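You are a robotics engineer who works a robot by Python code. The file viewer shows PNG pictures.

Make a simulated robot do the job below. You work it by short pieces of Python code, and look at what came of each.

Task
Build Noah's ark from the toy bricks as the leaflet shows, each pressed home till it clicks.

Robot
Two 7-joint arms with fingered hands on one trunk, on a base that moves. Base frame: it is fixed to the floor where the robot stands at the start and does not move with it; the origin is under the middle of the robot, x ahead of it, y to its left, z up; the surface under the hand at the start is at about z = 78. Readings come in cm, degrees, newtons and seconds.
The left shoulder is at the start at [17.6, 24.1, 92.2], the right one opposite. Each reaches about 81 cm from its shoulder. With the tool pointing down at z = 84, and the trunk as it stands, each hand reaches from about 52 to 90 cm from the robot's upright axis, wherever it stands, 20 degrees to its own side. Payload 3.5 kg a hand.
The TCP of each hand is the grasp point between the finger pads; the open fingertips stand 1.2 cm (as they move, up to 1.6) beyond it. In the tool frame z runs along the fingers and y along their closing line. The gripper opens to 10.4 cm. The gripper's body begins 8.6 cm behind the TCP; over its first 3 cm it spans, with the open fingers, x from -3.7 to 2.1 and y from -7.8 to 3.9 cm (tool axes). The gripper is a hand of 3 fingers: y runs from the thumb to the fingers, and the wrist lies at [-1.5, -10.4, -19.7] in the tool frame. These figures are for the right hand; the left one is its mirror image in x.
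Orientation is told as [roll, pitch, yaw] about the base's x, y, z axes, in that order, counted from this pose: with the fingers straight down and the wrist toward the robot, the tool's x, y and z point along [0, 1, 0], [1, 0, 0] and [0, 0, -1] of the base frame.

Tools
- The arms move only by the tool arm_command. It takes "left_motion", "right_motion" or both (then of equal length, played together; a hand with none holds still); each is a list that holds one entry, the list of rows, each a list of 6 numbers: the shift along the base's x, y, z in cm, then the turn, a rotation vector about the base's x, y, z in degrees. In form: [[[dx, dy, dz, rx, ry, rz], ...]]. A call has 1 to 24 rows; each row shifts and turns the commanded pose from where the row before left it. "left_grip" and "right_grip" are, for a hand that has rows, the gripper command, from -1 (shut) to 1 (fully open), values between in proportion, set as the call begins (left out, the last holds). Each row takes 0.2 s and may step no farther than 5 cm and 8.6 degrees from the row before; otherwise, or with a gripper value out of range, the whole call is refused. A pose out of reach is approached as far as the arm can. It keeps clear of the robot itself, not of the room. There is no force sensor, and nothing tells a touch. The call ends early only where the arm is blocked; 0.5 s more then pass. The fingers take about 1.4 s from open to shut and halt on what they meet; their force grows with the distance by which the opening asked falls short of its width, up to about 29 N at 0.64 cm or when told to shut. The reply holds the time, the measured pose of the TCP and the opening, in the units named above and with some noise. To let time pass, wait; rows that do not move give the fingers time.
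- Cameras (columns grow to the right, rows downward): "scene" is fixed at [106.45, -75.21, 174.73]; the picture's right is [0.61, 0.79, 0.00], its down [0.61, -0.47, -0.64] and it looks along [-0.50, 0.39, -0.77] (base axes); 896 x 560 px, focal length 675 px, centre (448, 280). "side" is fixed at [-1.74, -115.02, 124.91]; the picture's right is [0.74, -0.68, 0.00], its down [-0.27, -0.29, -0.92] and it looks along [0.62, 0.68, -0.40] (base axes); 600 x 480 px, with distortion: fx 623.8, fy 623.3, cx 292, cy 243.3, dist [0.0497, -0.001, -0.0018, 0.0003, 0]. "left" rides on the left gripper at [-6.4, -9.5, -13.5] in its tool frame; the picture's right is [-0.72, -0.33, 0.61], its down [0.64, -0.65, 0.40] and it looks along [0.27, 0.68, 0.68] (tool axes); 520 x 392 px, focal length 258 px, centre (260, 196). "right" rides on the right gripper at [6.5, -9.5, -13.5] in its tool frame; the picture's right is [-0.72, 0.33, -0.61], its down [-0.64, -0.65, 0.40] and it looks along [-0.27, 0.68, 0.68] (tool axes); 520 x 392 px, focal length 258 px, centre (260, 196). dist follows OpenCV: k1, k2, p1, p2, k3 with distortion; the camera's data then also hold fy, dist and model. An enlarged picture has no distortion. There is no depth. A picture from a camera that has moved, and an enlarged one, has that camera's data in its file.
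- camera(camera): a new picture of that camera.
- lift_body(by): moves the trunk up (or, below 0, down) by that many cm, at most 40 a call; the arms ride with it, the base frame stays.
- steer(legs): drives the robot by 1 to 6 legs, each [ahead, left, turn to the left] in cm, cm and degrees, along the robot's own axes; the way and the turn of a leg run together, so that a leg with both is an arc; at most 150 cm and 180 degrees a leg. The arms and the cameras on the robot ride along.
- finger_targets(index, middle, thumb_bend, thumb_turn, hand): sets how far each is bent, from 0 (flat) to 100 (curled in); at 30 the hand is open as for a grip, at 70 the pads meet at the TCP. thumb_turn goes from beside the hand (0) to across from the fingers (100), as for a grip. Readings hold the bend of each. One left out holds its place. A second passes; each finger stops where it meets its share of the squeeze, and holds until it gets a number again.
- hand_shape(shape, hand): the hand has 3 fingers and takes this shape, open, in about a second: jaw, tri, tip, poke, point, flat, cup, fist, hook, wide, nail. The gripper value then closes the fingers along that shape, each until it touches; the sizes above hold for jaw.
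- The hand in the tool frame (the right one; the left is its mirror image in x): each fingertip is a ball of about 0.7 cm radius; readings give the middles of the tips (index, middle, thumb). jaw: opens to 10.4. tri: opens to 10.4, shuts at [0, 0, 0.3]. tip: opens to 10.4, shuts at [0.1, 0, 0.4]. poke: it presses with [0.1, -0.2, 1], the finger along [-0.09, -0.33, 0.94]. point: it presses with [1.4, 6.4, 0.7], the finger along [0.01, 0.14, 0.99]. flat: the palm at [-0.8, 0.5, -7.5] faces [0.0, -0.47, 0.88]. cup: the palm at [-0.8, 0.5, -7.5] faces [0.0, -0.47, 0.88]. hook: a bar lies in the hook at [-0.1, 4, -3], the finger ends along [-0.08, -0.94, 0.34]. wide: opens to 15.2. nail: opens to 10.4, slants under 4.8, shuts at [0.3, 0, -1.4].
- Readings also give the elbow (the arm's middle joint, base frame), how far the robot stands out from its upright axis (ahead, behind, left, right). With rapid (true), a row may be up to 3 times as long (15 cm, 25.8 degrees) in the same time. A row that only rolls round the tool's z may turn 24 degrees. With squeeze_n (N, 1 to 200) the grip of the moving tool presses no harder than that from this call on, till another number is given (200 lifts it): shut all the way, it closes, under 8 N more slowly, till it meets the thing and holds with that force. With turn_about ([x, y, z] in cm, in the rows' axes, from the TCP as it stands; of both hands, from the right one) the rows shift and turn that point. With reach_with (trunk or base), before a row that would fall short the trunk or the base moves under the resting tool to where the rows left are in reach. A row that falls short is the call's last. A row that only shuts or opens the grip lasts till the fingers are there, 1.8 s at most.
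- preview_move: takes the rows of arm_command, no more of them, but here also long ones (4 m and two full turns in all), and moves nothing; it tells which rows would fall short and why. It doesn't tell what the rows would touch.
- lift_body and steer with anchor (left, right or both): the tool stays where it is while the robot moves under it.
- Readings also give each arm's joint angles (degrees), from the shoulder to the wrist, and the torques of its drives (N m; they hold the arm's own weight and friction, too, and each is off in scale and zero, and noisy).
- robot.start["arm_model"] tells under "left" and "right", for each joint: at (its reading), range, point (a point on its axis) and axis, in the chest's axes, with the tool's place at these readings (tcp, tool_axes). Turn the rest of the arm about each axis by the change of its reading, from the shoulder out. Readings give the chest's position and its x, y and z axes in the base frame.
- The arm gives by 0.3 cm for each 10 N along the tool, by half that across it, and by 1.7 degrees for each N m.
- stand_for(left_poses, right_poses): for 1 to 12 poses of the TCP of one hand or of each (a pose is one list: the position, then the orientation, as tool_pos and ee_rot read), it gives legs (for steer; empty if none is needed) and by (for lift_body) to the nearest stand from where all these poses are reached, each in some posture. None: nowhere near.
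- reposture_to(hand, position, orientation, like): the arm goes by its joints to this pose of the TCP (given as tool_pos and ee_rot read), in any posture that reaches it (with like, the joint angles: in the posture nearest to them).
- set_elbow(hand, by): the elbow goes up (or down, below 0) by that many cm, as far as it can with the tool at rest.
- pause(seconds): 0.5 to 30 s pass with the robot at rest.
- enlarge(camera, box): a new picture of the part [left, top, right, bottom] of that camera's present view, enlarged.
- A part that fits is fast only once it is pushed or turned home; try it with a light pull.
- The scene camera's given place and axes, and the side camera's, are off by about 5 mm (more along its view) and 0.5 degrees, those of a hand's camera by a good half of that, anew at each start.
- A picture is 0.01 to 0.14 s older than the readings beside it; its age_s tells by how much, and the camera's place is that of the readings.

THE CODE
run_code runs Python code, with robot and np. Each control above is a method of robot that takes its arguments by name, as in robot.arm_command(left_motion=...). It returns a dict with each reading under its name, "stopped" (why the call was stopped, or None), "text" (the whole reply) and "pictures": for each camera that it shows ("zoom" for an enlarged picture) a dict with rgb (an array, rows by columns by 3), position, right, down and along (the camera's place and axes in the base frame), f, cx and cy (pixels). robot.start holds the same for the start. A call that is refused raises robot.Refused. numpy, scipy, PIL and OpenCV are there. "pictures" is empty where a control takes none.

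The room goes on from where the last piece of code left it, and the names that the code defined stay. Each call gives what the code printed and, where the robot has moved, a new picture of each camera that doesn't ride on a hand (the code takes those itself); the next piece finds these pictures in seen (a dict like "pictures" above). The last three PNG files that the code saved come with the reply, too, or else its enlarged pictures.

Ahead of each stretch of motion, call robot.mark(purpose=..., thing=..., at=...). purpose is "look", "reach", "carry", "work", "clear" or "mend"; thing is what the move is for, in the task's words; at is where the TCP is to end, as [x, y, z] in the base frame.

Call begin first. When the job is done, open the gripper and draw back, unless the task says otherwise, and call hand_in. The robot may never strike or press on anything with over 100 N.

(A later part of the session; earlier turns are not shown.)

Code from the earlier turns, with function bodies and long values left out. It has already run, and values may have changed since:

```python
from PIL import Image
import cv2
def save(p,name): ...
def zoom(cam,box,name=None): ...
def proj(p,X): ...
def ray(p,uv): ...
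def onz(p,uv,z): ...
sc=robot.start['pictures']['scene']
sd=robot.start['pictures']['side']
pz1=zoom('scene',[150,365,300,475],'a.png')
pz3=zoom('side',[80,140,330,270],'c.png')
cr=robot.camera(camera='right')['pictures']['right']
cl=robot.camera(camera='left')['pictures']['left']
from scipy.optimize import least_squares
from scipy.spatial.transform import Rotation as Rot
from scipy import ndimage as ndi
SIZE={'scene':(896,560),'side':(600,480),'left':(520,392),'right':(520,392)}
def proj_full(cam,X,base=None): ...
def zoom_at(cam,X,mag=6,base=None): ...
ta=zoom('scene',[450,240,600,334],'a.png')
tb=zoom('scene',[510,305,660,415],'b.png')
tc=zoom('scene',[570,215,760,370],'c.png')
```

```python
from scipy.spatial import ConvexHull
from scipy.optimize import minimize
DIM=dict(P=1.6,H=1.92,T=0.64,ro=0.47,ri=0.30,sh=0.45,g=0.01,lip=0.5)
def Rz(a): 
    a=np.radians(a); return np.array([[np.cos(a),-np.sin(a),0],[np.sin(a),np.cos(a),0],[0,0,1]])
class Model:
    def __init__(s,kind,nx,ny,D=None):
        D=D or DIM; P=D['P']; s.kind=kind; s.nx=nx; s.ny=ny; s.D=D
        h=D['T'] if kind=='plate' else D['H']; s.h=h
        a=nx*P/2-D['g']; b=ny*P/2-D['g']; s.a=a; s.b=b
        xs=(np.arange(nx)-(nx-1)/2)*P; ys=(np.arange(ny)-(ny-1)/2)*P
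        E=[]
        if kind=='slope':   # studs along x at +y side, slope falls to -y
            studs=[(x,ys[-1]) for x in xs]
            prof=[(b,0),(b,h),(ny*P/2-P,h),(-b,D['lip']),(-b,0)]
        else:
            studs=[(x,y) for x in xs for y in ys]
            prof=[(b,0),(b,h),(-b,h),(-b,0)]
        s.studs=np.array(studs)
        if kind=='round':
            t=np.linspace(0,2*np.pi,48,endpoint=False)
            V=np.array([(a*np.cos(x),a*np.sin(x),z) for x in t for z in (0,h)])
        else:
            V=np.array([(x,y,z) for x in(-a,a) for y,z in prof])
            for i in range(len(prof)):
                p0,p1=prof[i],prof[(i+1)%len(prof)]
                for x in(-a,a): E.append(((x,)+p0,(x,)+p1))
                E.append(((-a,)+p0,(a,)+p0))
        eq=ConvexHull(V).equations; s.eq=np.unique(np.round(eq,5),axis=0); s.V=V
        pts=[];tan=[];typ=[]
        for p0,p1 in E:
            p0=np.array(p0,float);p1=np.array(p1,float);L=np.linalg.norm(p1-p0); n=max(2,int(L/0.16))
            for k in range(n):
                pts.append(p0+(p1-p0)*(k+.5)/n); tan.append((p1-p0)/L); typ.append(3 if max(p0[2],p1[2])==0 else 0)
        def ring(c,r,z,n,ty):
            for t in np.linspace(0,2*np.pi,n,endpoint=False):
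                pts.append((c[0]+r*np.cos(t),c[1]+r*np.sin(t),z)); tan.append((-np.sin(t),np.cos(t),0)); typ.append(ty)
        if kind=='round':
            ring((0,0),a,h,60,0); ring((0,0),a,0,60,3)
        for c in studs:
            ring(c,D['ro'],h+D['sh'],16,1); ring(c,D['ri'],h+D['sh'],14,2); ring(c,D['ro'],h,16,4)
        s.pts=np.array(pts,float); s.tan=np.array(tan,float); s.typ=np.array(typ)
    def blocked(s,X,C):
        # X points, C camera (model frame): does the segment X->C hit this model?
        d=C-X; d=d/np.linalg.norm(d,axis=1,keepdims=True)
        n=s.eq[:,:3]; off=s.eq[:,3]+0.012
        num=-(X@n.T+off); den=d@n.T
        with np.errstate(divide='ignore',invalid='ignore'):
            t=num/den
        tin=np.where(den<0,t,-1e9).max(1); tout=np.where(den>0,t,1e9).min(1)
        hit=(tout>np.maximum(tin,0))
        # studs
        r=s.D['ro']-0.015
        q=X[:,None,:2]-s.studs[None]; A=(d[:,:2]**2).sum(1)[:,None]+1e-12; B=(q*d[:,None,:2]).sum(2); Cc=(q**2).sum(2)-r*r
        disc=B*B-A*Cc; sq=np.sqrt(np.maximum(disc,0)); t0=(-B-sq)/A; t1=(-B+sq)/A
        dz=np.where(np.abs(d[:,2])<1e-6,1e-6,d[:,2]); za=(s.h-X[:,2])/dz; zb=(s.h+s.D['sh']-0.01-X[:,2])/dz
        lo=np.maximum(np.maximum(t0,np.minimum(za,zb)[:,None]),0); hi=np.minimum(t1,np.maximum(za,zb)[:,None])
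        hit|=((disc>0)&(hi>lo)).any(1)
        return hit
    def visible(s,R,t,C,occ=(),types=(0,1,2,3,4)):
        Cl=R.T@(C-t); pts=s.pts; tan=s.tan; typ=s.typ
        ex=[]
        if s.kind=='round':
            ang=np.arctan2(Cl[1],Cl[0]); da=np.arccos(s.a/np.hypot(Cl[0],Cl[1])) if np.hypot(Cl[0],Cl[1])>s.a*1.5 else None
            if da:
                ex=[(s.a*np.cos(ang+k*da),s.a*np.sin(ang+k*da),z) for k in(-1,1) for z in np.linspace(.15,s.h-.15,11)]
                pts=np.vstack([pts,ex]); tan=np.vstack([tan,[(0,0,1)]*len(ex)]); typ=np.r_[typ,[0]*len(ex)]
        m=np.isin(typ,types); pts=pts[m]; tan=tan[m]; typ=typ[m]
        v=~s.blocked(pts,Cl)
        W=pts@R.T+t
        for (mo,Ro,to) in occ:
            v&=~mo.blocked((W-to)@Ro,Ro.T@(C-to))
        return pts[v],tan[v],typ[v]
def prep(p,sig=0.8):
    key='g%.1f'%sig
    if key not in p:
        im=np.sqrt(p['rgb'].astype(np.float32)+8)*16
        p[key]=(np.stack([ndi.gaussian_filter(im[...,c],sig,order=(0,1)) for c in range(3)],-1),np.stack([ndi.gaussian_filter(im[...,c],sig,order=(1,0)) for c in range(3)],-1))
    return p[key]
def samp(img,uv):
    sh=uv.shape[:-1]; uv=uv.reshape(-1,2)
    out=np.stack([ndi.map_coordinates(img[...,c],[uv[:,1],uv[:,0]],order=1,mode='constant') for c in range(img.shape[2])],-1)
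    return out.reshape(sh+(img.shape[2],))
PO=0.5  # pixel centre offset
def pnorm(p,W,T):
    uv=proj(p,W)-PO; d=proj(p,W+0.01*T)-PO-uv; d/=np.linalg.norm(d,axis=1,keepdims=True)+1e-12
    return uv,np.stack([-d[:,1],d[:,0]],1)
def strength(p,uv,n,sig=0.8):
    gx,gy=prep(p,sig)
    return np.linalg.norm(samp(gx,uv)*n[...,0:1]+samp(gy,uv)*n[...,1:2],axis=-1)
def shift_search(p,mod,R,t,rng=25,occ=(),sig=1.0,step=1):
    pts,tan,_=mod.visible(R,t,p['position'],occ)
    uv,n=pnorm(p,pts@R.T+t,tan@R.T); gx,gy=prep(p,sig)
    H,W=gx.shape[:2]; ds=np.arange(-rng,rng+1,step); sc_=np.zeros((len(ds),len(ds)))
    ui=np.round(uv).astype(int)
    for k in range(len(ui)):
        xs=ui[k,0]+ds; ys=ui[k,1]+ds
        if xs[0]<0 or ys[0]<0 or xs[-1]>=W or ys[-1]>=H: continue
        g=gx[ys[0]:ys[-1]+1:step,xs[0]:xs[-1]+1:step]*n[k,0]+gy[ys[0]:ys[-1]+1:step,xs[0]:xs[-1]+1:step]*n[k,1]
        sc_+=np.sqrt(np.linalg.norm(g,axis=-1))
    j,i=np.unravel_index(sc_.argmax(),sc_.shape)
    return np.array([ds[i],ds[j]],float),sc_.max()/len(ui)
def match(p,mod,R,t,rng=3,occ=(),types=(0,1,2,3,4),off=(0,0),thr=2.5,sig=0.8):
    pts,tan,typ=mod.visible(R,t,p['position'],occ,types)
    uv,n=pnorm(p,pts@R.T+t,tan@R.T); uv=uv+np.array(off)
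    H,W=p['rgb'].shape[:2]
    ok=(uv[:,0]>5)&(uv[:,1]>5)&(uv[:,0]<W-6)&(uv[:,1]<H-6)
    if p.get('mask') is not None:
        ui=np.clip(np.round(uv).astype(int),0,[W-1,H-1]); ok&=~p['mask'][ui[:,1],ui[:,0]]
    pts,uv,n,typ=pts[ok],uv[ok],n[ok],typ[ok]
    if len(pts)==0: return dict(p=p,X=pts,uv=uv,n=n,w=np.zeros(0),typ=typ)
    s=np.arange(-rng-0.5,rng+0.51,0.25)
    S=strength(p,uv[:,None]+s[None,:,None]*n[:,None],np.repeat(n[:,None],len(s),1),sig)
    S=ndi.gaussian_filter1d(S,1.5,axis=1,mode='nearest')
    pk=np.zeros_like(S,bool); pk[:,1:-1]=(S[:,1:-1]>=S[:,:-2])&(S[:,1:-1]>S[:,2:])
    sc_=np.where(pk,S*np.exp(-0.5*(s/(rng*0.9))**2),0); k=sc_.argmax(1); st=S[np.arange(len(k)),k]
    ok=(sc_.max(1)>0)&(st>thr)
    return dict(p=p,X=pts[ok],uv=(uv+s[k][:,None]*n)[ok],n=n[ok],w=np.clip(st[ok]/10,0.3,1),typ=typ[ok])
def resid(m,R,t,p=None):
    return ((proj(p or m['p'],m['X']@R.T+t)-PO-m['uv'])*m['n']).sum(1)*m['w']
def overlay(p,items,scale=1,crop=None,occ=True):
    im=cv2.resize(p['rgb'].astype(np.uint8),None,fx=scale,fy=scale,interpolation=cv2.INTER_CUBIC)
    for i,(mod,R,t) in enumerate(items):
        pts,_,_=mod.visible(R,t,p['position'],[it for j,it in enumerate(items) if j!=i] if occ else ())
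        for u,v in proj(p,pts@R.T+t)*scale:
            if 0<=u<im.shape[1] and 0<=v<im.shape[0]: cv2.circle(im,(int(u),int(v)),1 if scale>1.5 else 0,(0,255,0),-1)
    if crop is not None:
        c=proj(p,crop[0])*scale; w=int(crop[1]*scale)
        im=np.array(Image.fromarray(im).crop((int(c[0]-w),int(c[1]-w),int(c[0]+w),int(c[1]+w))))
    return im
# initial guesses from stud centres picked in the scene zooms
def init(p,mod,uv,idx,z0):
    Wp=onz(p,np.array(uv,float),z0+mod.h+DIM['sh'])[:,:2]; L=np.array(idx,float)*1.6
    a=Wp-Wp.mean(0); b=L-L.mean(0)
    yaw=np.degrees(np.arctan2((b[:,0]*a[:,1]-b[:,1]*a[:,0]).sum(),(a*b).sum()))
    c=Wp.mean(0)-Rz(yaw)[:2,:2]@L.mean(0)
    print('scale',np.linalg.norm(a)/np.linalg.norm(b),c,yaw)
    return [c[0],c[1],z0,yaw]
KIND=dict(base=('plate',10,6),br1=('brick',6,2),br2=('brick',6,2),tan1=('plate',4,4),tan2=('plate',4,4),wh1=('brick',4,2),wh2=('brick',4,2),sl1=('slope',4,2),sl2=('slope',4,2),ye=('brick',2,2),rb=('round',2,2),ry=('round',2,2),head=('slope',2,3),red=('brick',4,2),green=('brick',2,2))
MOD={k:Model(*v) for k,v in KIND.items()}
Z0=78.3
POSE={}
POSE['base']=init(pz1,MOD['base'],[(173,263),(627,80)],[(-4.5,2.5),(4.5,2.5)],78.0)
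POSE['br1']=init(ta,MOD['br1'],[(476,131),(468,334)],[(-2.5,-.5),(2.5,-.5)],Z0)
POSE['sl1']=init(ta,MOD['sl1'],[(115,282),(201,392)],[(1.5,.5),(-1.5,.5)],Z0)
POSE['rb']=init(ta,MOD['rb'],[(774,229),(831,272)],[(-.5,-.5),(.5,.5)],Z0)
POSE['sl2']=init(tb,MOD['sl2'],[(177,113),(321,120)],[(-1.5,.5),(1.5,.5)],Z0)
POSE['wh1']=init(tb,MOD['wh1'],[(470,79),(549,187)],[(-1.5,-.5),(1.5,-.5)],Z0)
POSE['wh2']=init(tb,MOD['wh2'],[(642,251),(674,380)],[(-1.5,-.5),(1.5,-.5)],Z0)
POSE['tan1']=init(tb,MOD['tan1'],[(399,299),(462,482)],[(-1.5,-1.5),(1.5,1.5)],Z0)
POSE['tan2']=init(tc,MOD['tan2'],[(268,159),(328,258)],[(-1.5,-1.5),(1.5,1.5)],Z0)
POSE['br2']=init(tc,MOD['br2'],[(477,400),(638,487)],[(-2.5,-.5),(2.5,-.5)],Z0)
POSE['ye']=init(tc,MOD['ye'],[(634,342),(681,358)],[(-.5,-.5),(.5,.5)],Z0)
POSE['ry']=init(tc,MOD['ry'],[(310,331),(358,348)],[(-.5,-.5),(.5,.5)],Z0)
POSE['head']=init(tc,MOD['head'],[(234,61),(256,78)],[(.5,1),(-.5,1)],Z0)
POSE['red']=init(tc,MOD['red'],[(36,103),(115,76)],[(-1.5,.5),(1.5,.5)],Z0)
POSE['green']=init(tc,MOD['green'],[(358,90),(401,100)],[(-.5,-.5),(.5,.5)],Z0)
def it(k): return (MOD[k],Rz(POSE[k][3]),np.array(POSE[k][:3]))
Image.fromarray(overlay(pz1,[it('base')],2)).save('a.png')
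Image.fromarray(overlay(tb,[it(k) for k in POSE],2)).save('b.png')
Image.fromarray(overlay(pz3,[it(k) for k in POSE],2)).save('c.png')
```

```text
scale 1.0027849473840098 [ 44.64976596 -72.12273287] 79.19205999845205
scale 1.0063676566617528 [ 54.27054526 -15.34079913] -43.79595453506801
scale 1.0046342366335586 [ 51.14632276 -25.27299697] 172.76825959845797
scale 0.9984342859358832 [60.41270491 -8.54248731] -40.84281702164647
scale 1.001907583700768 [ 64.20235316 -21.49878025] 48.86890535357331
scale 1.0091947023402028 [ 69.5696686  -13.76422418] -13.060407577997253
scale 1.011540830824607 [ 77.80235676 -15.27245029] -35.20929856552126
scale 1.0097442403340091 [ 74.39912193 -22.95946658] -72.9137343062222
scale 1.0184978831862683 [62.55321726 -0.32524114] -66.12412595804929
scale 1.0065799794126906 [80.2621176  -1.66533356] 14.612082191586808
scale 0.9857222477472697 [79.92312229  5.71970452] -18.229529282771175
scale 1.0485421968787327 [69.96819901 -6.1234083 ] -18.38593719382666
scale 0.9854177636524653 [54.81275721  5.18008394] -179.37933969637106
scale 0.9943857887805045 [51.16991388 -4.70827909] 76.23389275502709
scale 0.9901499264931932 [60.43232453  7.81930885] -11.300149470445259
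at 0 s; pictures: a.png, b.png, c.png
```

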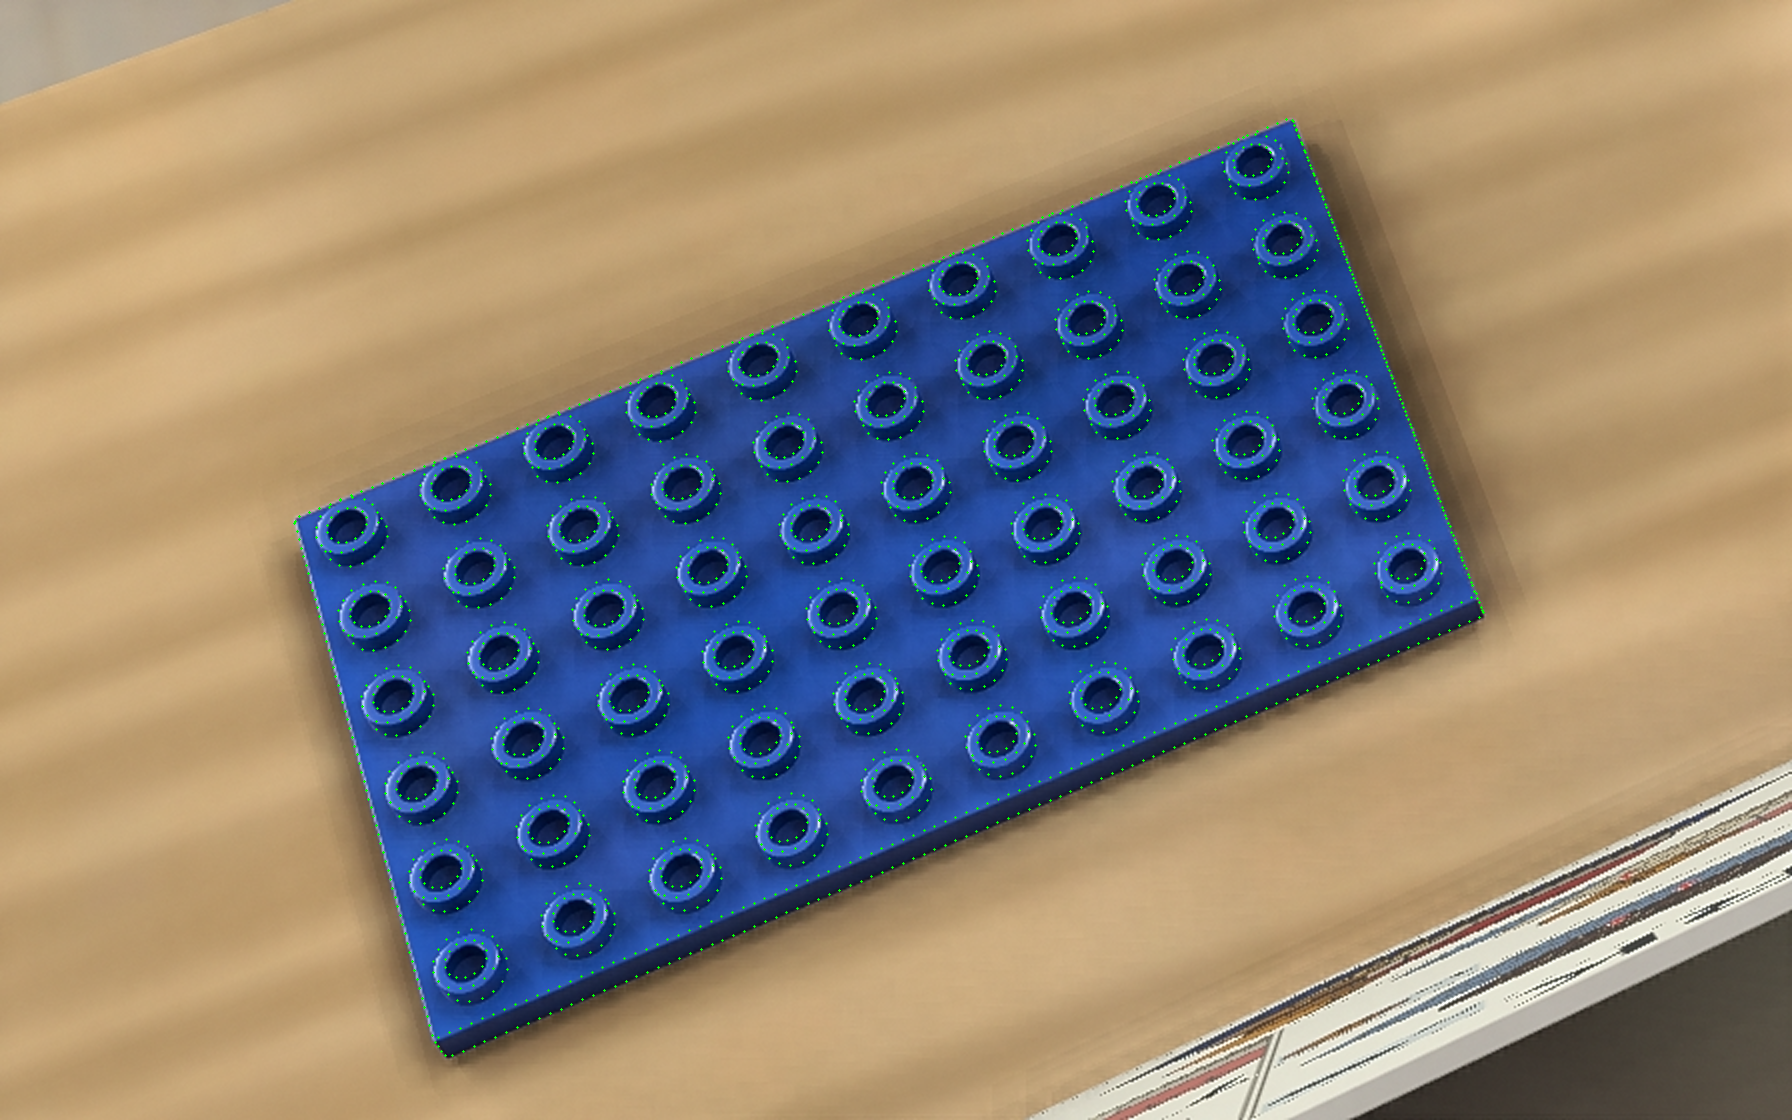

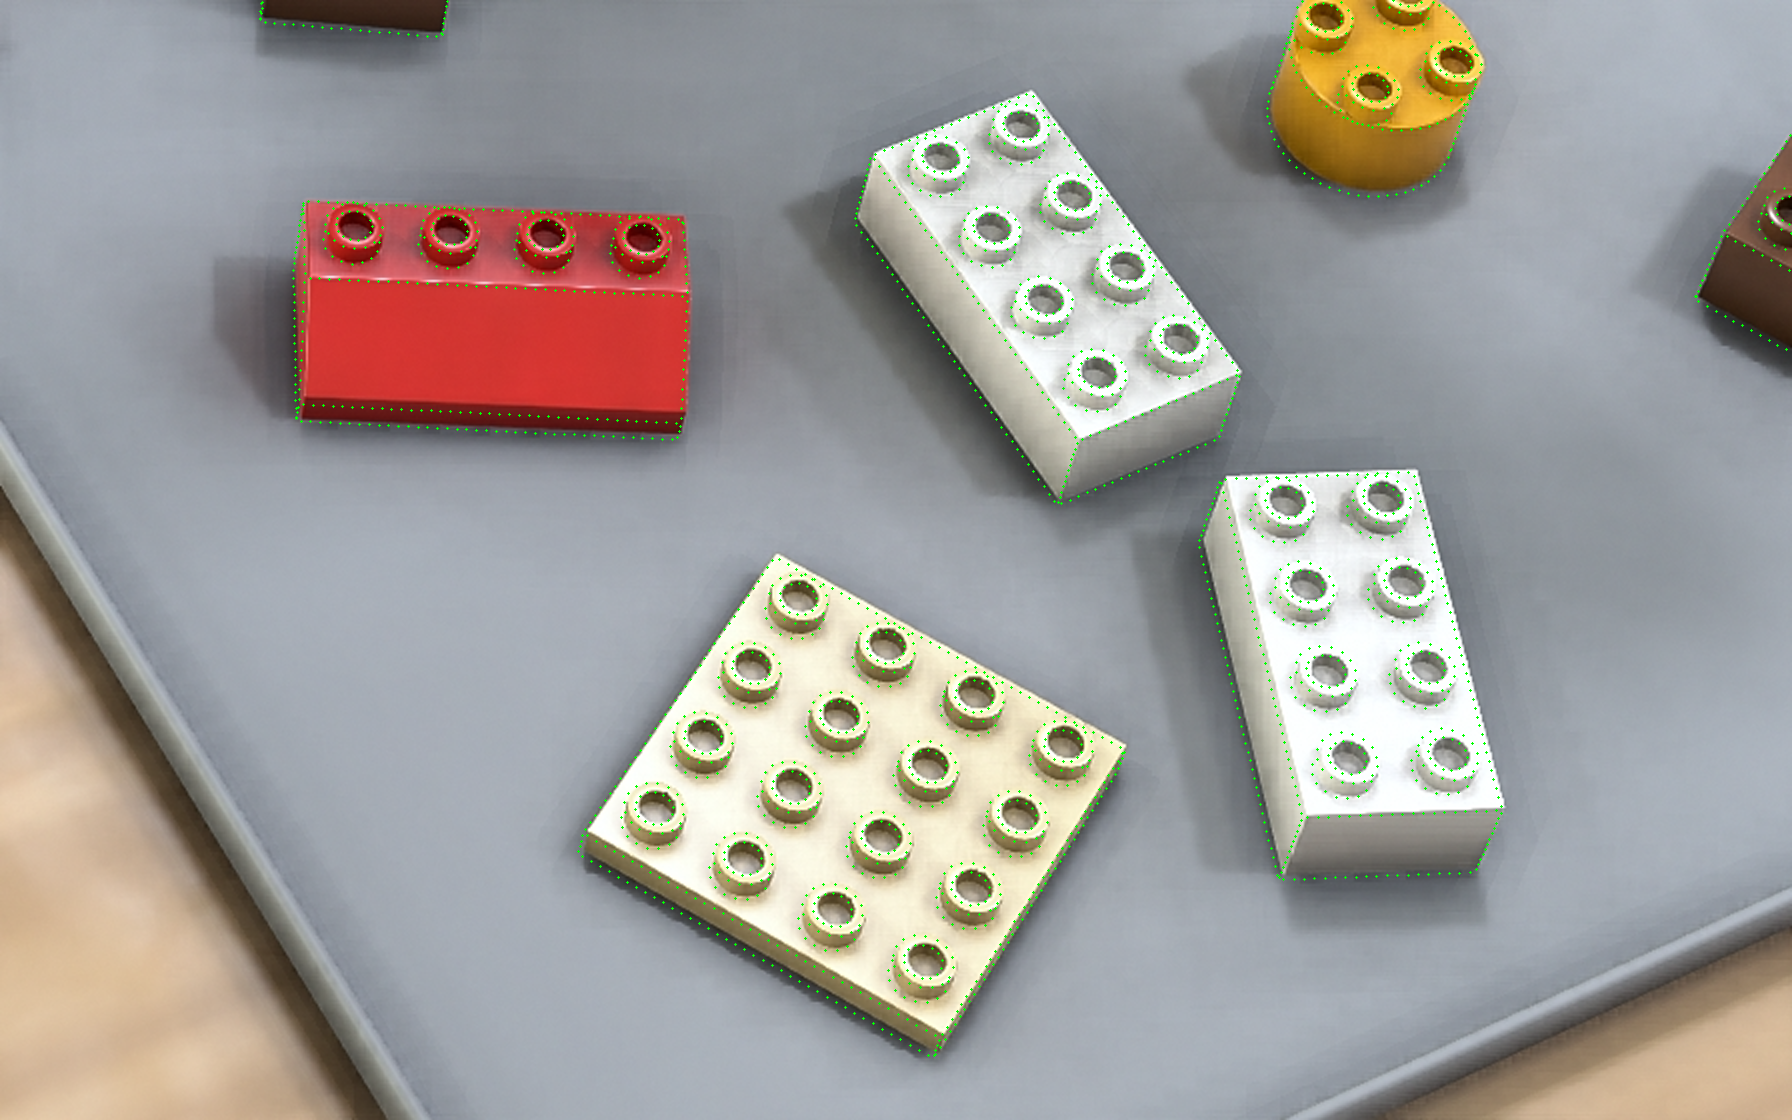

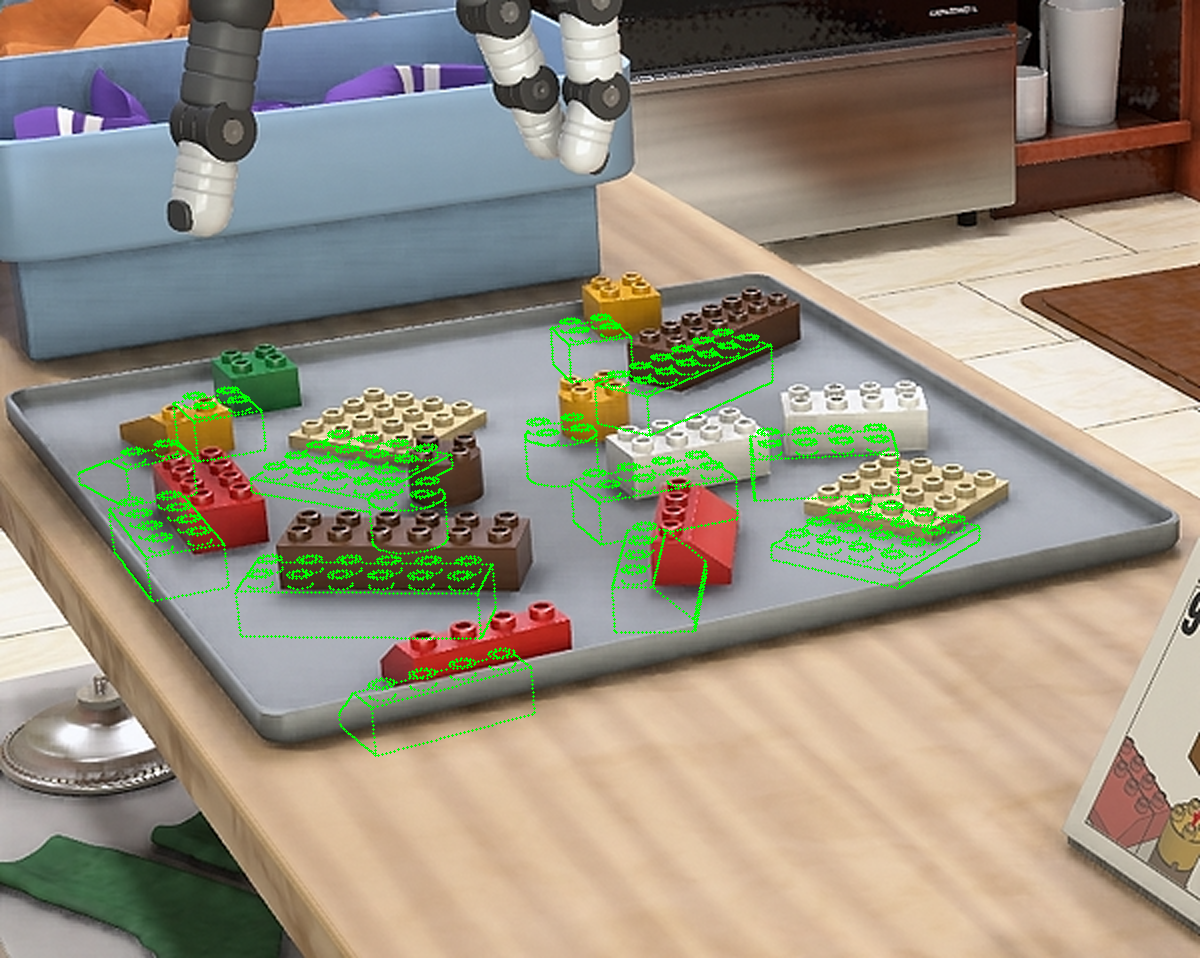

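```python
base0={'scene':sc,'side':sd,'right':cr,'left':cl}
views=[]
for k in POSE:
    X=np.array(POSE[k][:3])+[0,0,1]
    for cam in ('scene','side','right','left'):
        u,v=proj_full(cam,X,base0[cam]); W,H=SIZE[cam]
        if not(5<u<W-5 and 5<v<H-5): continue
        if cam=='left' and k=='base': continue
        mag={'scene':6,'side':6,'right':4,'left':5}[cam]
        if k=='base' and cam=='side': mag=3.6
        p=zoom_at(cam,X,mag,base0[cam]); p['obj']=k; views.append(p)
print(len(views))
for p in views:
    k=p['obj']; rng=90 if p['cam']=='side' else 45
    p['off'],s=shift_search(p,*it(k),rng=rng,sig=1.2)
    print(k,p['cam'],np.round(p['off']/p['f']*1000,1),round(s,2))
```

```text
51
base scene [0.2 0.5] 4.44
base side [ -1.8 -13.4] 3.77
base right [0.  5.8] 2.21
br1 scene [ 0.2 -0.5] 4.47
br1 side [ 12.9 -15.3] 4.6
br1 right [ -2.9 -12.6] 3.95
sl1 scene [ 0.2 -0.5] 4.29
sl1 side [ 13.4 -16.1] 4.14
sl1 right [ 41.7 -11.6] 3.41
rb scene [ 0.2 -0.2] 3.86
rb side [ 12.  -14.7] 4.27
rb right [ 0.  -6.8] 2.43
rb left [-16.3 -30.3] 3.27
sl2 scene [ 0.2 -0.2] 4.17
sl2 side [ 11.8 -15. ] 3.67
sl2 right [34.9 -1. ] 3.68
sl2 left [-17.9 -23.3] 2.41
wh1 scene [ 0.2 -0.2] 4.34
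wh1 side [ 11.  -14.7] 3.84
wh1 right [33.   5.8] 3.32
wh1 left [-12.4 -21. ] 3.83
wh2 scene [ 0.5 -0.5] 4.08
wh2 side [ 10.2 -14.7] 3.67
wh2 right [24.3  4.9] 3.28
wh2 left [-10.1 -16.3] 3.45
tan1 scene [ 0.5 -0.5] 4.68
tan1 side [ 10.5 -14.7] 4.41
tan1 right [23.3  1.9] 3.68
tan1 left [-13.2 -15.5] 3.37
tan2 scene [ 0.5 -0.2] 4.84
tan2 side [ 12.  -14.7] 4.36
tan2 left [-10.1 -29.5] 3.22
br2 scene [ 0.2 -0.2] 4.55
br2 side [ 10.2 -14.2] 4.46
br2 left [ -4.7 -17.9] 3.38
ye scene [ 0.7 -0.2] 4.56
ye side [ 10.2 -13.9] 4.43
ye left [ -4.7 -20.2] 4.12
ry scene [ 0.5 -0.2] 4.44
ry side [ 11.  -14.5] 4.43
ry right [41.7 10.7] 3.65
ry left [-10.1 -22.5] 3.89
head scene [ 0.2 -0.2] 3.78
head side [ 13.1 -14.7] 4.13
head left [ -9.3 -34.9] 2.35
red scene [0. 0.] 4.31
red side [ 13.9 -15. ] 4.53
red left [4.7 0. ] 1.97
green scene [ 0.7 -0.2] 4.63
green side [ 12.3 -14.4] 4.31
green left [ -9.3 -34.2] 3.05
at 0 s; pictures: 098_zoom.png, 099_zoom.png, 100_zoom.png
```

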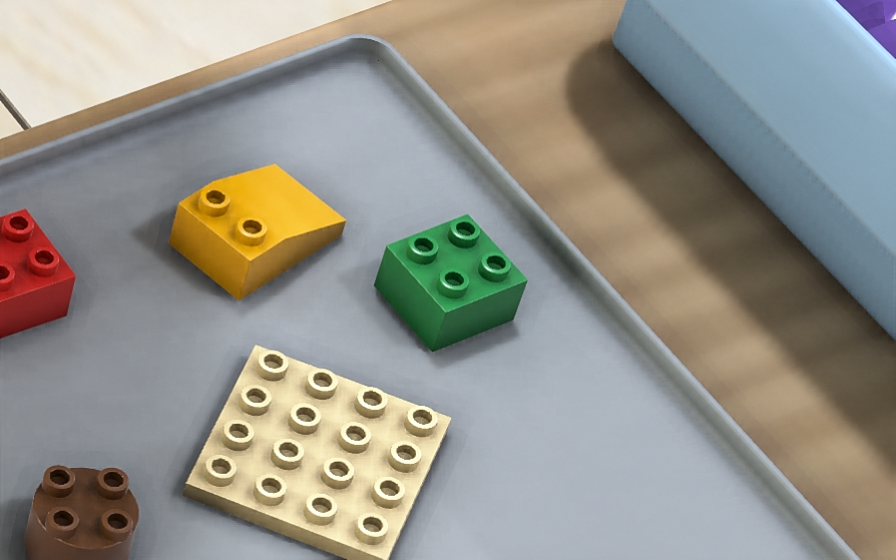

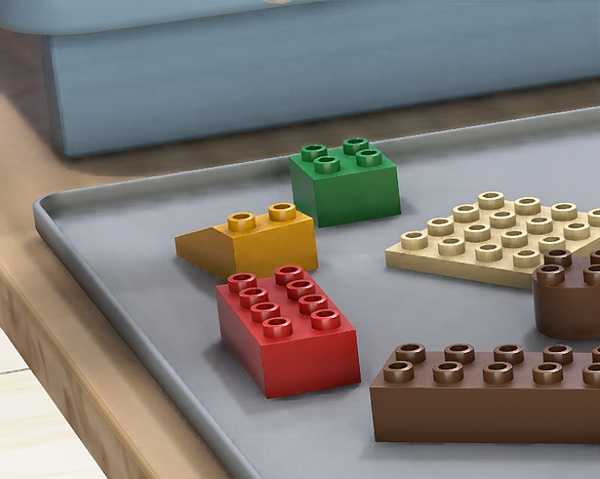

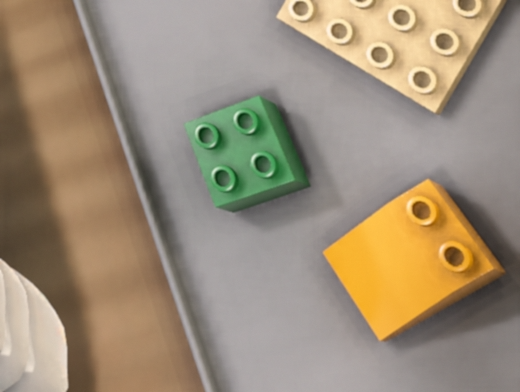

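```python
CAL={c:np.zeros(6) for c in SIZE}   # in the camera's own axes: shift (cm), rotvec (deg)
def corr(p,c=None):
    c=CAL[p['cam']] if c is None else c
    A=np.stack([p['right'],p['down'],p['along']],1) if 'A0' not in p else p['A0']
    U,_,Vt=np.linalg.svd(A); A=U@Vt
    pos=p.get('pos0',p['position'])
    B=A@Rot.from_rotvec(np.radians(c[3:])).as_matrix()
    q=dict(p); q.update(A0=A,pos0=pos,position=pos+A@c[:3],right=B[:,0],down=B[:,1],along=B[:,2])
    return q
for p in views: prep(p); 
keys=list(POSE); cams=list(SIZE)
def pack(): return np.r_[np.concatenate([CAL[c] for c in cams]),np.concatenate([[POSE[k][0],POSE[k][1],POSE[k][3]] for k in keys]),POSE['base'][2],POSE['br1'][2]]
def unpack(x):
    C={c:x[6*i:6*i+6] for i,c in enumerate(cams)}
    Pp={k:[x[24+3*i],x[25+3*i],x[-2] if k=='base' else x[-1],x[26+3*i]] for i,k in enumerate(keys)}
    return C,Pp
SIG={'scene':[.4,.4,.7,.4,.4,.4],'side':[.4,.4,.7,.4,.4,.4],'right':[.22,.22,.35,.25,.25,.25],'left':[.22,.22,.35,.25,.25,.25]}
def prior(C): return np.concatenate([C[c]/SIG[c] for c in cams])
# stage 1: centres
good=[p for p in views if not (p['cam'] in('left','right') and (p['obj'],p['cam']) in [('base','right'),('br1','right'),('sl1','right'),('rb','right'),('sl2','left'),('head','left'),('red','left'),('ry','right')])]
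obs=[(p,proj(p,np.array(POSE[p['obj']][:3])+[0,0,MOD[p['obj']].h])+p['off']) for p in good]
def f1(x):
    C,Pp=unpack(x)
    r=[(proj(corr(p,C[p['cam']]),np.array(Pp[p['obj']][:3])+[0,0,MOD[p['obj']].h])-uv)/2 for p,uv in obs]
    return np.r_[np.concatenate(r),prior(C),[(Pp[k][3]-POSE[k][3]) for k in keys]]
s=least_squares(f1,pack(),loss='soft_l1')
CAL,POSE=unpack(s.x)
print({c:np.round(v,2) for c,v in CAL.items()}); print({k:np.round(v,2) for k,v in POSE.items()}); print(np.round(s.fun[:2*len(obs)]*2,1))
def BA(rng):
    global CAL,POSE
    ms=[]
    for p in views:
        q=corr(p); k=p['obj']
        m=match(q,*it(k),rng=rng,occ=[it(j) for j in keys if j!=k and np.hypot(*(np.array(POSE[j][:2])-POSE[k][:2]))<12])
        if len(m['X'])>20: m['obj']=k; ms.append(m)
    def f(x):
        C,Pp=unpack(x)
        r=[resid(m,Rz(Pp[m['obj']][3]),np.array(Pp[m['obj']][:3]),corr(m['p'],C[m['p']['cam']])) for m in ms]
        r=np.concatenate(r); r=np.sign(r)*np.sqrt(np.log1p(r*r))/3
        return np.r_[r,prior(C)]
    s=least_squares(f,pack(),max_nfev=8)
    CAL,POSE=unpack(s.x); return ms,s
for rng in (3,2,2): ms,s=BA(rng)
print({c:np.round(v,2) for c,v in CAL.items()}); 
for k,v in POSE.items(): print(k,np.round(v,2))
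cov=np.linalg.inv(s.jac.T@s.jac); print(np.round(np.sqrt(np.diag(cov)),2))
for m in ms:
    r=resid(m,*it(m['obj'])[1:],corr(m['p']))/m['w']; print(m['obj'],m['p']['cam'],len(r),round(np.median(np.abs(r)),2),end=' | ')
```

```text
{'scene': array([-0.09,  0.4 ,  0.52, -0.19,  0.3 ,  0.13]), 'side': array([ 0.21,  0.07, -0.02, -0.64, -0.21,  0.02]), 'left': array([-0.02, -0.03, -0.21,  0.05,  0.09, -0.05]), 'right': array([-0.07, -0.08, -0.21,  0.1 , -0.07,  0.09])}
{'base': array([ 45.29, -71.85,  77.54,  79.19]), 'br1': array([ 55.49, -15.81,  78.59, -43.8 ]), 'sl1': array([ 52.39, -25.64,  78.59, 172.77]), 'rb': array([ 61.59,  -9.12,  78.59, -40.84]), 'sl2': array([ 65.32, -21.99,  78.59,  48.87]), 'wh1': array([ 70.61, -14.3 ,  78.59, -13.06]), 'wh2': array([ 78.75, -15.76,  78.59, -35.21]), 'tan1': array([ 75.34, -23.4 ,  78.59, -72.91]), 'tan2': array([ 63.75,  -0.98,  78.59, -66.12]), 'br2': array([81.22, -2.34, 78.59, 14.61]), 'ye': array([ 80.96,   5.02,  78.59, -18.23]), 'ry': array([ 71.05,  -6.71,  78.59, -18.39]), 'head': array([  56.12,    4.49,   78.59, -179.38]), 'red': array([52.5 , -5.35, 78.59, 76.23]), 'green': array([ 61.72,   7.11,  78.59, -11.3 ])}
[ 0.7 -2.1 12.8  1.  -0.2  0.6 -0.5 -0.8 -0.2  1.5 -1.1 -0.7 -0.2 -0.1
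  0.5 -0.5  0.   0.4 -0.1  2.1 -0.6 -0.7 -1.4  0.5 -0.1 -0.  -0.7  0.3
  0.5 -0.6 -0.  -0.5  0.7  0.4 -1.6  0.8  0.9  0.2  0.4  0.  -0.7  1.5
 -2.2 -0.2 -0.3 -0.5 -0.5 -0.7 -0.8 -0.1  0.4  0.8 -1.2  0.2  0.4 -0.5
 -0.1  0.7  0.3 -0.7  0.5 -0.6  0.9 -0.2  1.1  0.6  0.2 -0.4  0.1 -0.1
  0.2 -0.3  0.  -0.9  0.7  0.4 -0.2 -0.4  0.4 -0.3 -0.2 -0.5  1.6  0.
 -0.2  0.8]
{'scene': array([-0.56,  0.37,  0.03, -0.35,  0.58, -0.01]), 'side': array([ 0.45,  0.6 , -0.3 , -0.6 , -0.31,  0.05]), 'left': array([-0.53, -0.02,  0.09, -0.24,  0.38,  0.05]), 'right': array([-0.09,  0.19, -0.2 ,  0.22, -0.36,  0.06])}
base [ 45.37 -72.08  76.92  78.84]
br1 [ 55.57 -15.54  78.04 -43.91]
sl1 [ 52.46 -25.44  78.04 172.62]
rb [ 61.74  -8.75  78.04 -41.2 ]
sl2 [ 65.47 -21.71  78.04  49.63]
wh1 [ 70.81 -13.96  78.04 -13.18]
wh2 [ 79.01 -15.44  78.04 -35.49]
tan1 [ 75.56 -23.12  78.04 -72.77]
tan2 [ 63.92  -0.52  78.04 -65.99]
br2 [81.51 -1.84 78.04 15.04]
ye [ 81.26   5.58  78.04 -19.28]
ry [ 71.24  -6.3   78.04 -17.29]
head [  56.26    4.96   78.04 -180.7 ]
red [52.56 -4.96 78.04 75.5 ]
green [ 61.85   7.67  78.04 -12.38]
[0.21 0.18 0.15 0.03 0.08 0.09 0.23 0.16 0.18 0.01 0.11 0.05 0.15 0.16
 0.2  0.09 0.07 0.08 0.15 0.15 0.18 0.07 0.06 0.08 0.18 0.15 0.12 0.18
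 0.15 0.14 0.17 0.15 0.2  0.18 0.15 0.4  0.17 0.15 0.19 0.18 0.16 0.17
 0.18 0.16 0.17 0.17 0.16 0.14 0.19 0.15 0.15 0.19 0.17 0.15 0.19 0.17
 0.36 0.18 0.16 0.43 0.19 0.15 0.28 0.18 0.15 0.17 0.2  0.15 0.37 0.17
 0.17]
base scene 2808 0.5 | base side 1409 1.02 | base right 1277 1.04 | br1 scene 722 0.45 | br1 side 659 0.47 | br1 right 688 0.46 | sl1 scene 313 0.58 | sl1 side 274 0.86 | sl1 right 382 0.45 | rb scene 250 0.47 | rb side 246 0.53 | rb right 257 0.53 | rb left 254 0.43 | sl2 scene 351 0.72 | sl2 side 327 0.9 | sl2 right 392 0.42 | sl2 left 361 0.75 | wh1 scene 510 0.48 | wh1 side 457 0.52 | wh1 right 491 0.46 | wh1 left 471 0.27 | wh2 scene 468 0.5 | wh2 side 468 0.74 | wh2 right 469 0.44 | wh2 left 460 0.48 | tan1 scene 835 0.43 | tan1 side 775 0.97 | tan1 right 808 0.33 | tan1 left 831 0.48 | tan2 scene 857 0.48 | tan2 side 755 0.57 | tan2 left 866 0.27 | br2 scene 714 0.45 | br2 side 661 0.44 | br2 left 730 0.47 | ye scene 308 0.51 | ye side 255 0.65 | ye left 297 0.49 | ry scene 243 0.5 | ry side 223 0.5 | ry right 250 0.43 | ry left 259 0.46 | head scene 220 0.88 | head side 175 0.56 | head left 250 0.41 | red scene 507 0.72 | red side 481 0.49 | red left 492 0.51 | green scene 302 0.49 | green side 263 0.69 | green left 303 0.52 |
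at 0 s; pictures: none, as the robot has not moved
```

```python
bv=[p for p in views if p['obj']=='base']
for p,n in zip(bv,'abc'): Image.fromarray(overlay(corr(p),[it('base')],2)).save(n+'.png')
```

```text
at 0 s; pictures: a.png, b.png, c.png
```

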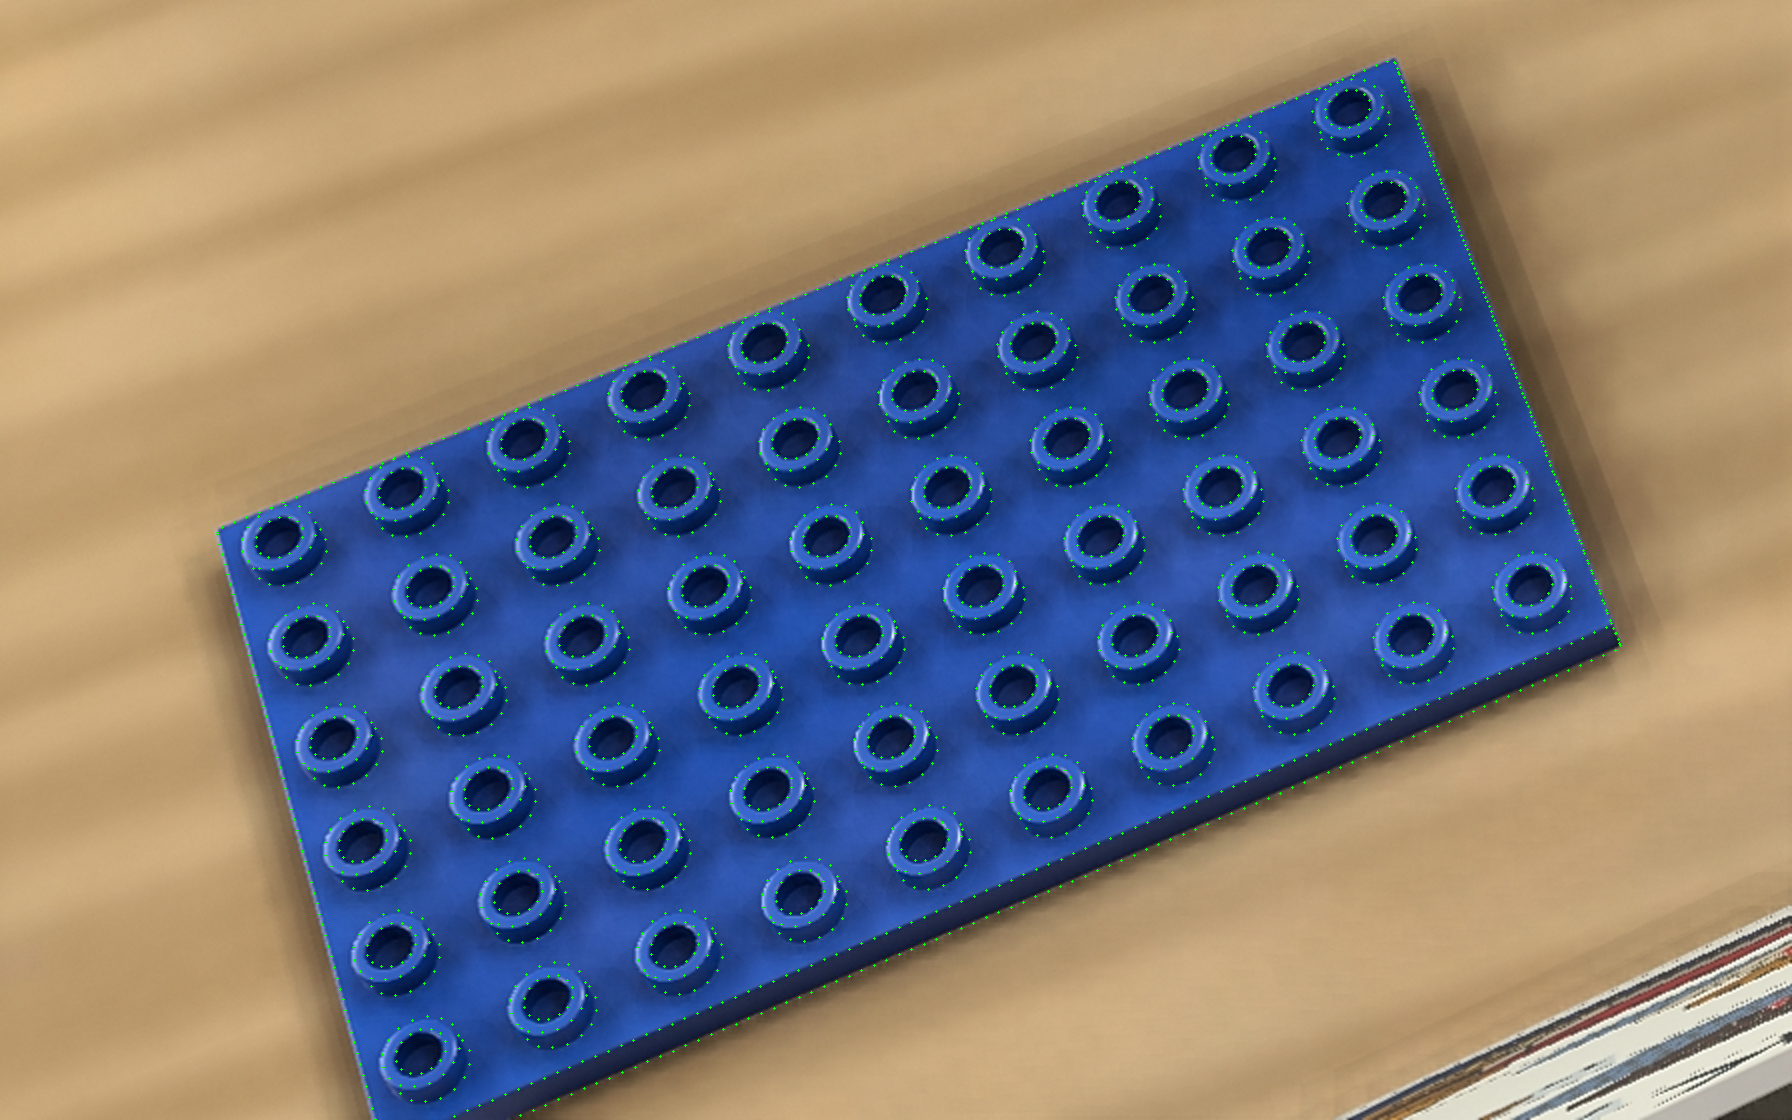

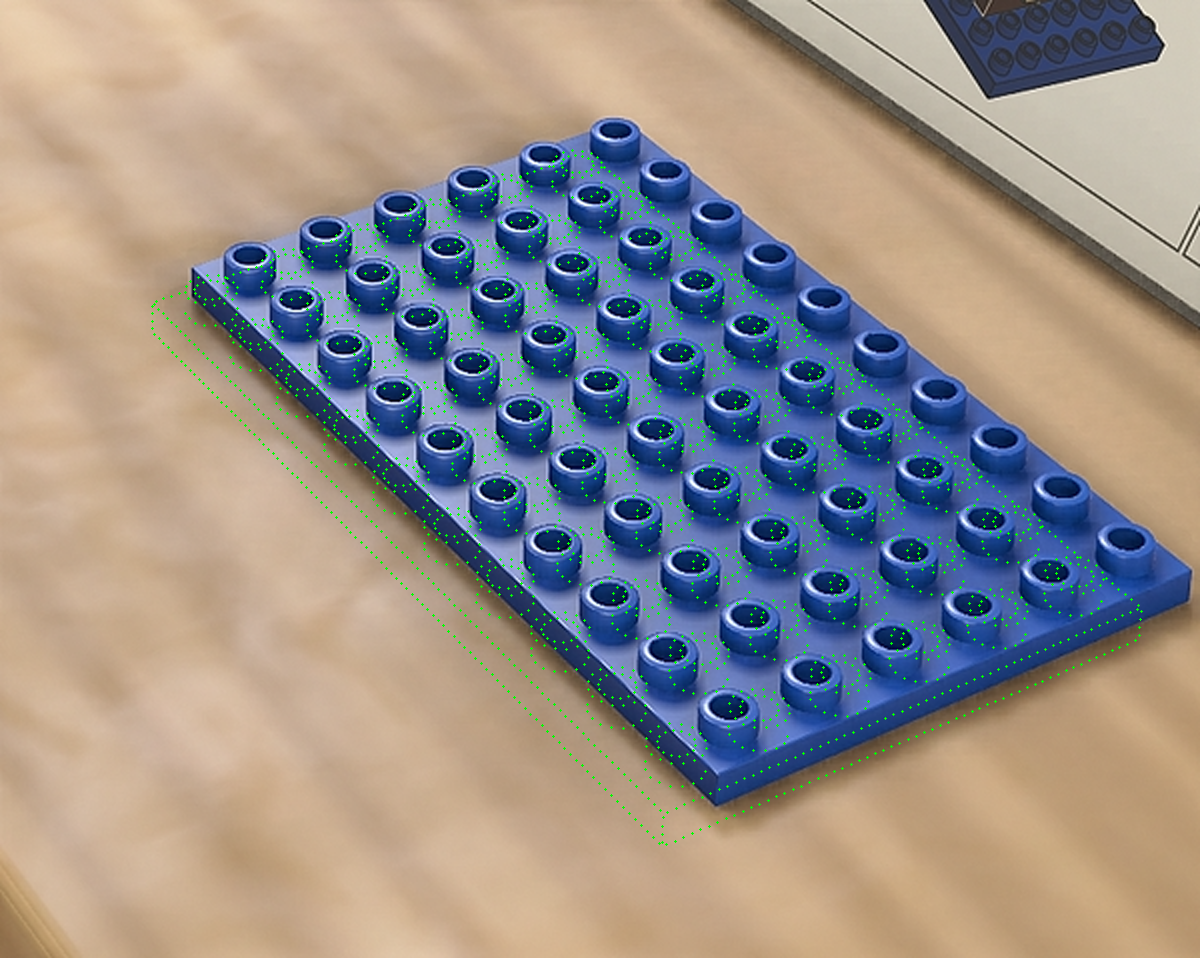

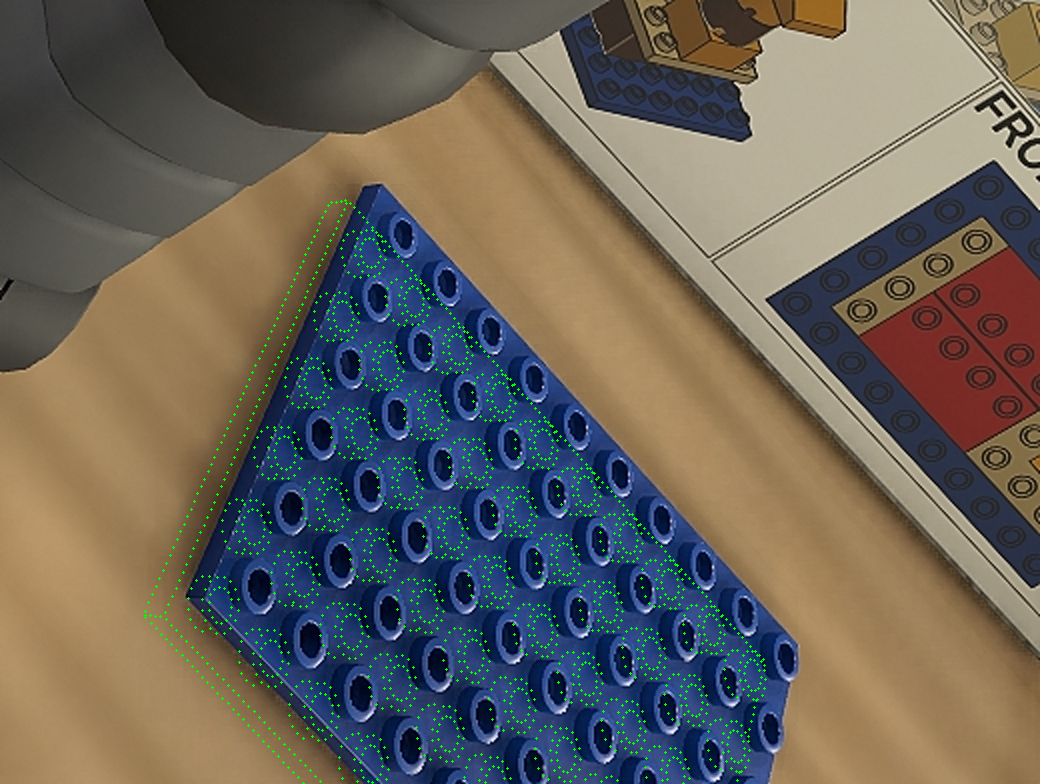

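```python
def tri(ps,uvs):
    A=np.zeros((3,3));b=np.zeros(3)
    for p,uv in zip(ps,uvs):
        d=ray(p,np.array(uv,float)); d/=np.linalg.norm(d); M=np.eye(3)-np.outer(d,d); A+=M; b+=M@p['position']
    X=np.linalg.solve(A,b)
    return X,[np.round(proj(p,X)-uv,1) for p,uv in zip(ps,uvs)]
qs=[corr(p) for p in bv]
c1=tri(qs,[(1349/2,104/2),(248/2,256/2),(260/2,586/2)]); c2=tri(qs,[(1531/2,583/2),(614/2,131/2),(403/2,235/2)]); c3=tri(qs[:2],[(279/2,536/2),(728/2,707/2)])
print(c1,c2,c3)
cen=(c2[0]+c3[0])/2
POSE['base']=[cen[0],cen[1],cen[2]-0.64-0.45,78.9]
obs=[]
for p in views:
    q=corr(p); k=p['obj']
    off,s_=shift_search(q,*it(k),rng=14,sig=1.0)
    obs.append((p,proj(q,np.array(POSE[k][:3])+[0,0,MOD[k].h])+off))
    if k=='base': print(off)
s=least_squares(f1,pack(),loss='soft_l1'); CAL,POSE=unpack(s.x)
for rng in (3,2,2,2): ms,s=BA(rng)
print({c:np.round(v,2) for c,v in CAL.items()}); 
for k,v in POSE.items(): print(k,np.round(v,2))
for m in ms:
    r=resid(m,*it(m['obj'])[1:],corr(m['p']))/m['w']; print(m['obj'],m['p']['cam'],len(r),round(np.median(np.abs(r)),2),end=' | ')
Image.fromarray(overlay(corr(bv[1]),[it('base')],3)).save('a.png')
pv=[p for p in views if p['obj']=='tan1' and p['cam']=='side'][0]
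Image.fromarray(overlay(corr(pv),[it(k) for k in keys],3)).save('b.png')
```

```text
(array([ 43.33904604, -64.45641783,  78.72333583]), [array([-4.2,  5.8]), array([-4.2, -2.5]), array([-0.7, -1.1])]) (array([ 51.18676069, -65.99848743,  78.70340796]), [array([-3.5,  6.5]), array([-4.7, -1.8]), array([ 0.2, -0.6])]) (array([ 40.63649918, -78.56933302,  78.65189884]), [array([-5.4,  9.1]), array([-7.6, -3.7])])
[ 4. -7.]
[7. 2.]
[1. 2.]
{'scene': array([-0.02,  0.22, -0.62, -0.48,  0.32,  0.02]), 'side': array([-0.01,  0.59, -0.08, -0.55, -0.03, -0.  ]), 'left': array([-0.32, -0.08,  0.06, -0.1 ,  0.09, -0.04]), 'right': array([-0.04,  0.19, -0.17,  0.29, -0.2 ,  0.12])}
base [ 45.97 -72.43  77.7   78.88]
br1 [ 55.76 -15.63  78.09 -43.82]
sl1 [ 52.62 -25.54  78.09 172.71]
rb [ 61.96  -8.84  78.09 -41.13]
sl2 [ 65.68 -21.78  78.09  49.52]
wh1 [ 71.05 -14.04  78.09 -13.12]
wh2 [ 79.28 -15.5   78.09 -35.35]
tan1 [ 75.83 -23.2   78.09 -72.71]
tan2 [ 64.15  -0.62  78.09 -65.92]
br2 [81.78 -1.91 78.09 15.09]
ye [ 81.53   5.51  78.09 -19.19]
ry [ 71.48  -6.38  78.09 -17.25]
head [  56.48    4.83   78.09 -180.74]
red [52.78 -5.08 78.09 75.4 ]
green [ 62.07   7.55  78.09 -12.27]
base scene 2813 0.5 | base side 2714 0.5 | base right 2082 0.25 | br1 scene 732 0.5 | br1 side 662 0.49 | br1 right 695 0.5 | sl1 scene 341 0.5 | sl1 side 277 0.51 | sl1 right 382 0.5 | rb scene 254 0.5 | rb side 243 0.74 | rb right 256 0.49 | rb left 257 0.5 | sl2 scene 385 0.5 | sl2 side 328 0.5 | sl2 right 392 0.5 | sl2 left 359 0.5 | wh1 scene 508 0.25 | wh1 side 460 0.5 | wh1 right 491 0.25 | wh1 left 465 0.5 | wh2 scene 474 0.25 | wh2 side 469 0.5 | wh2 right 469 0.25 | wh2 left 459 0.25 | tan1 scene 834 0.25 | tan1 side 818 0.5 | tan1 right 845 0.25 | tan1 left 831 0.5 | tan2 scene 858 0.5 | tan2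 side 747 0.5 | tan2 left 865 0.25 | br2 scene 715 0.5 | br2 side 653 0.5 | br2 left 728 0.25 | ye scene 308 0.5 | ye side 263 0.5 | ye left 297 0.49 | ry scene 251 0.5 | ry side 221 0.5 | ry right 249 0.25 | ry left 260 0.5 | head scene 217 0.75 | head side 178 0.51 | head left 249 0.25 | red scene 511 0.25 | red side 482 0.5 | red left 492 0.5 | green scene 304 0.49 | green side 266 0.5 | green left 303 0.5 |
at 0 s; pictures: a.png, b.png
```

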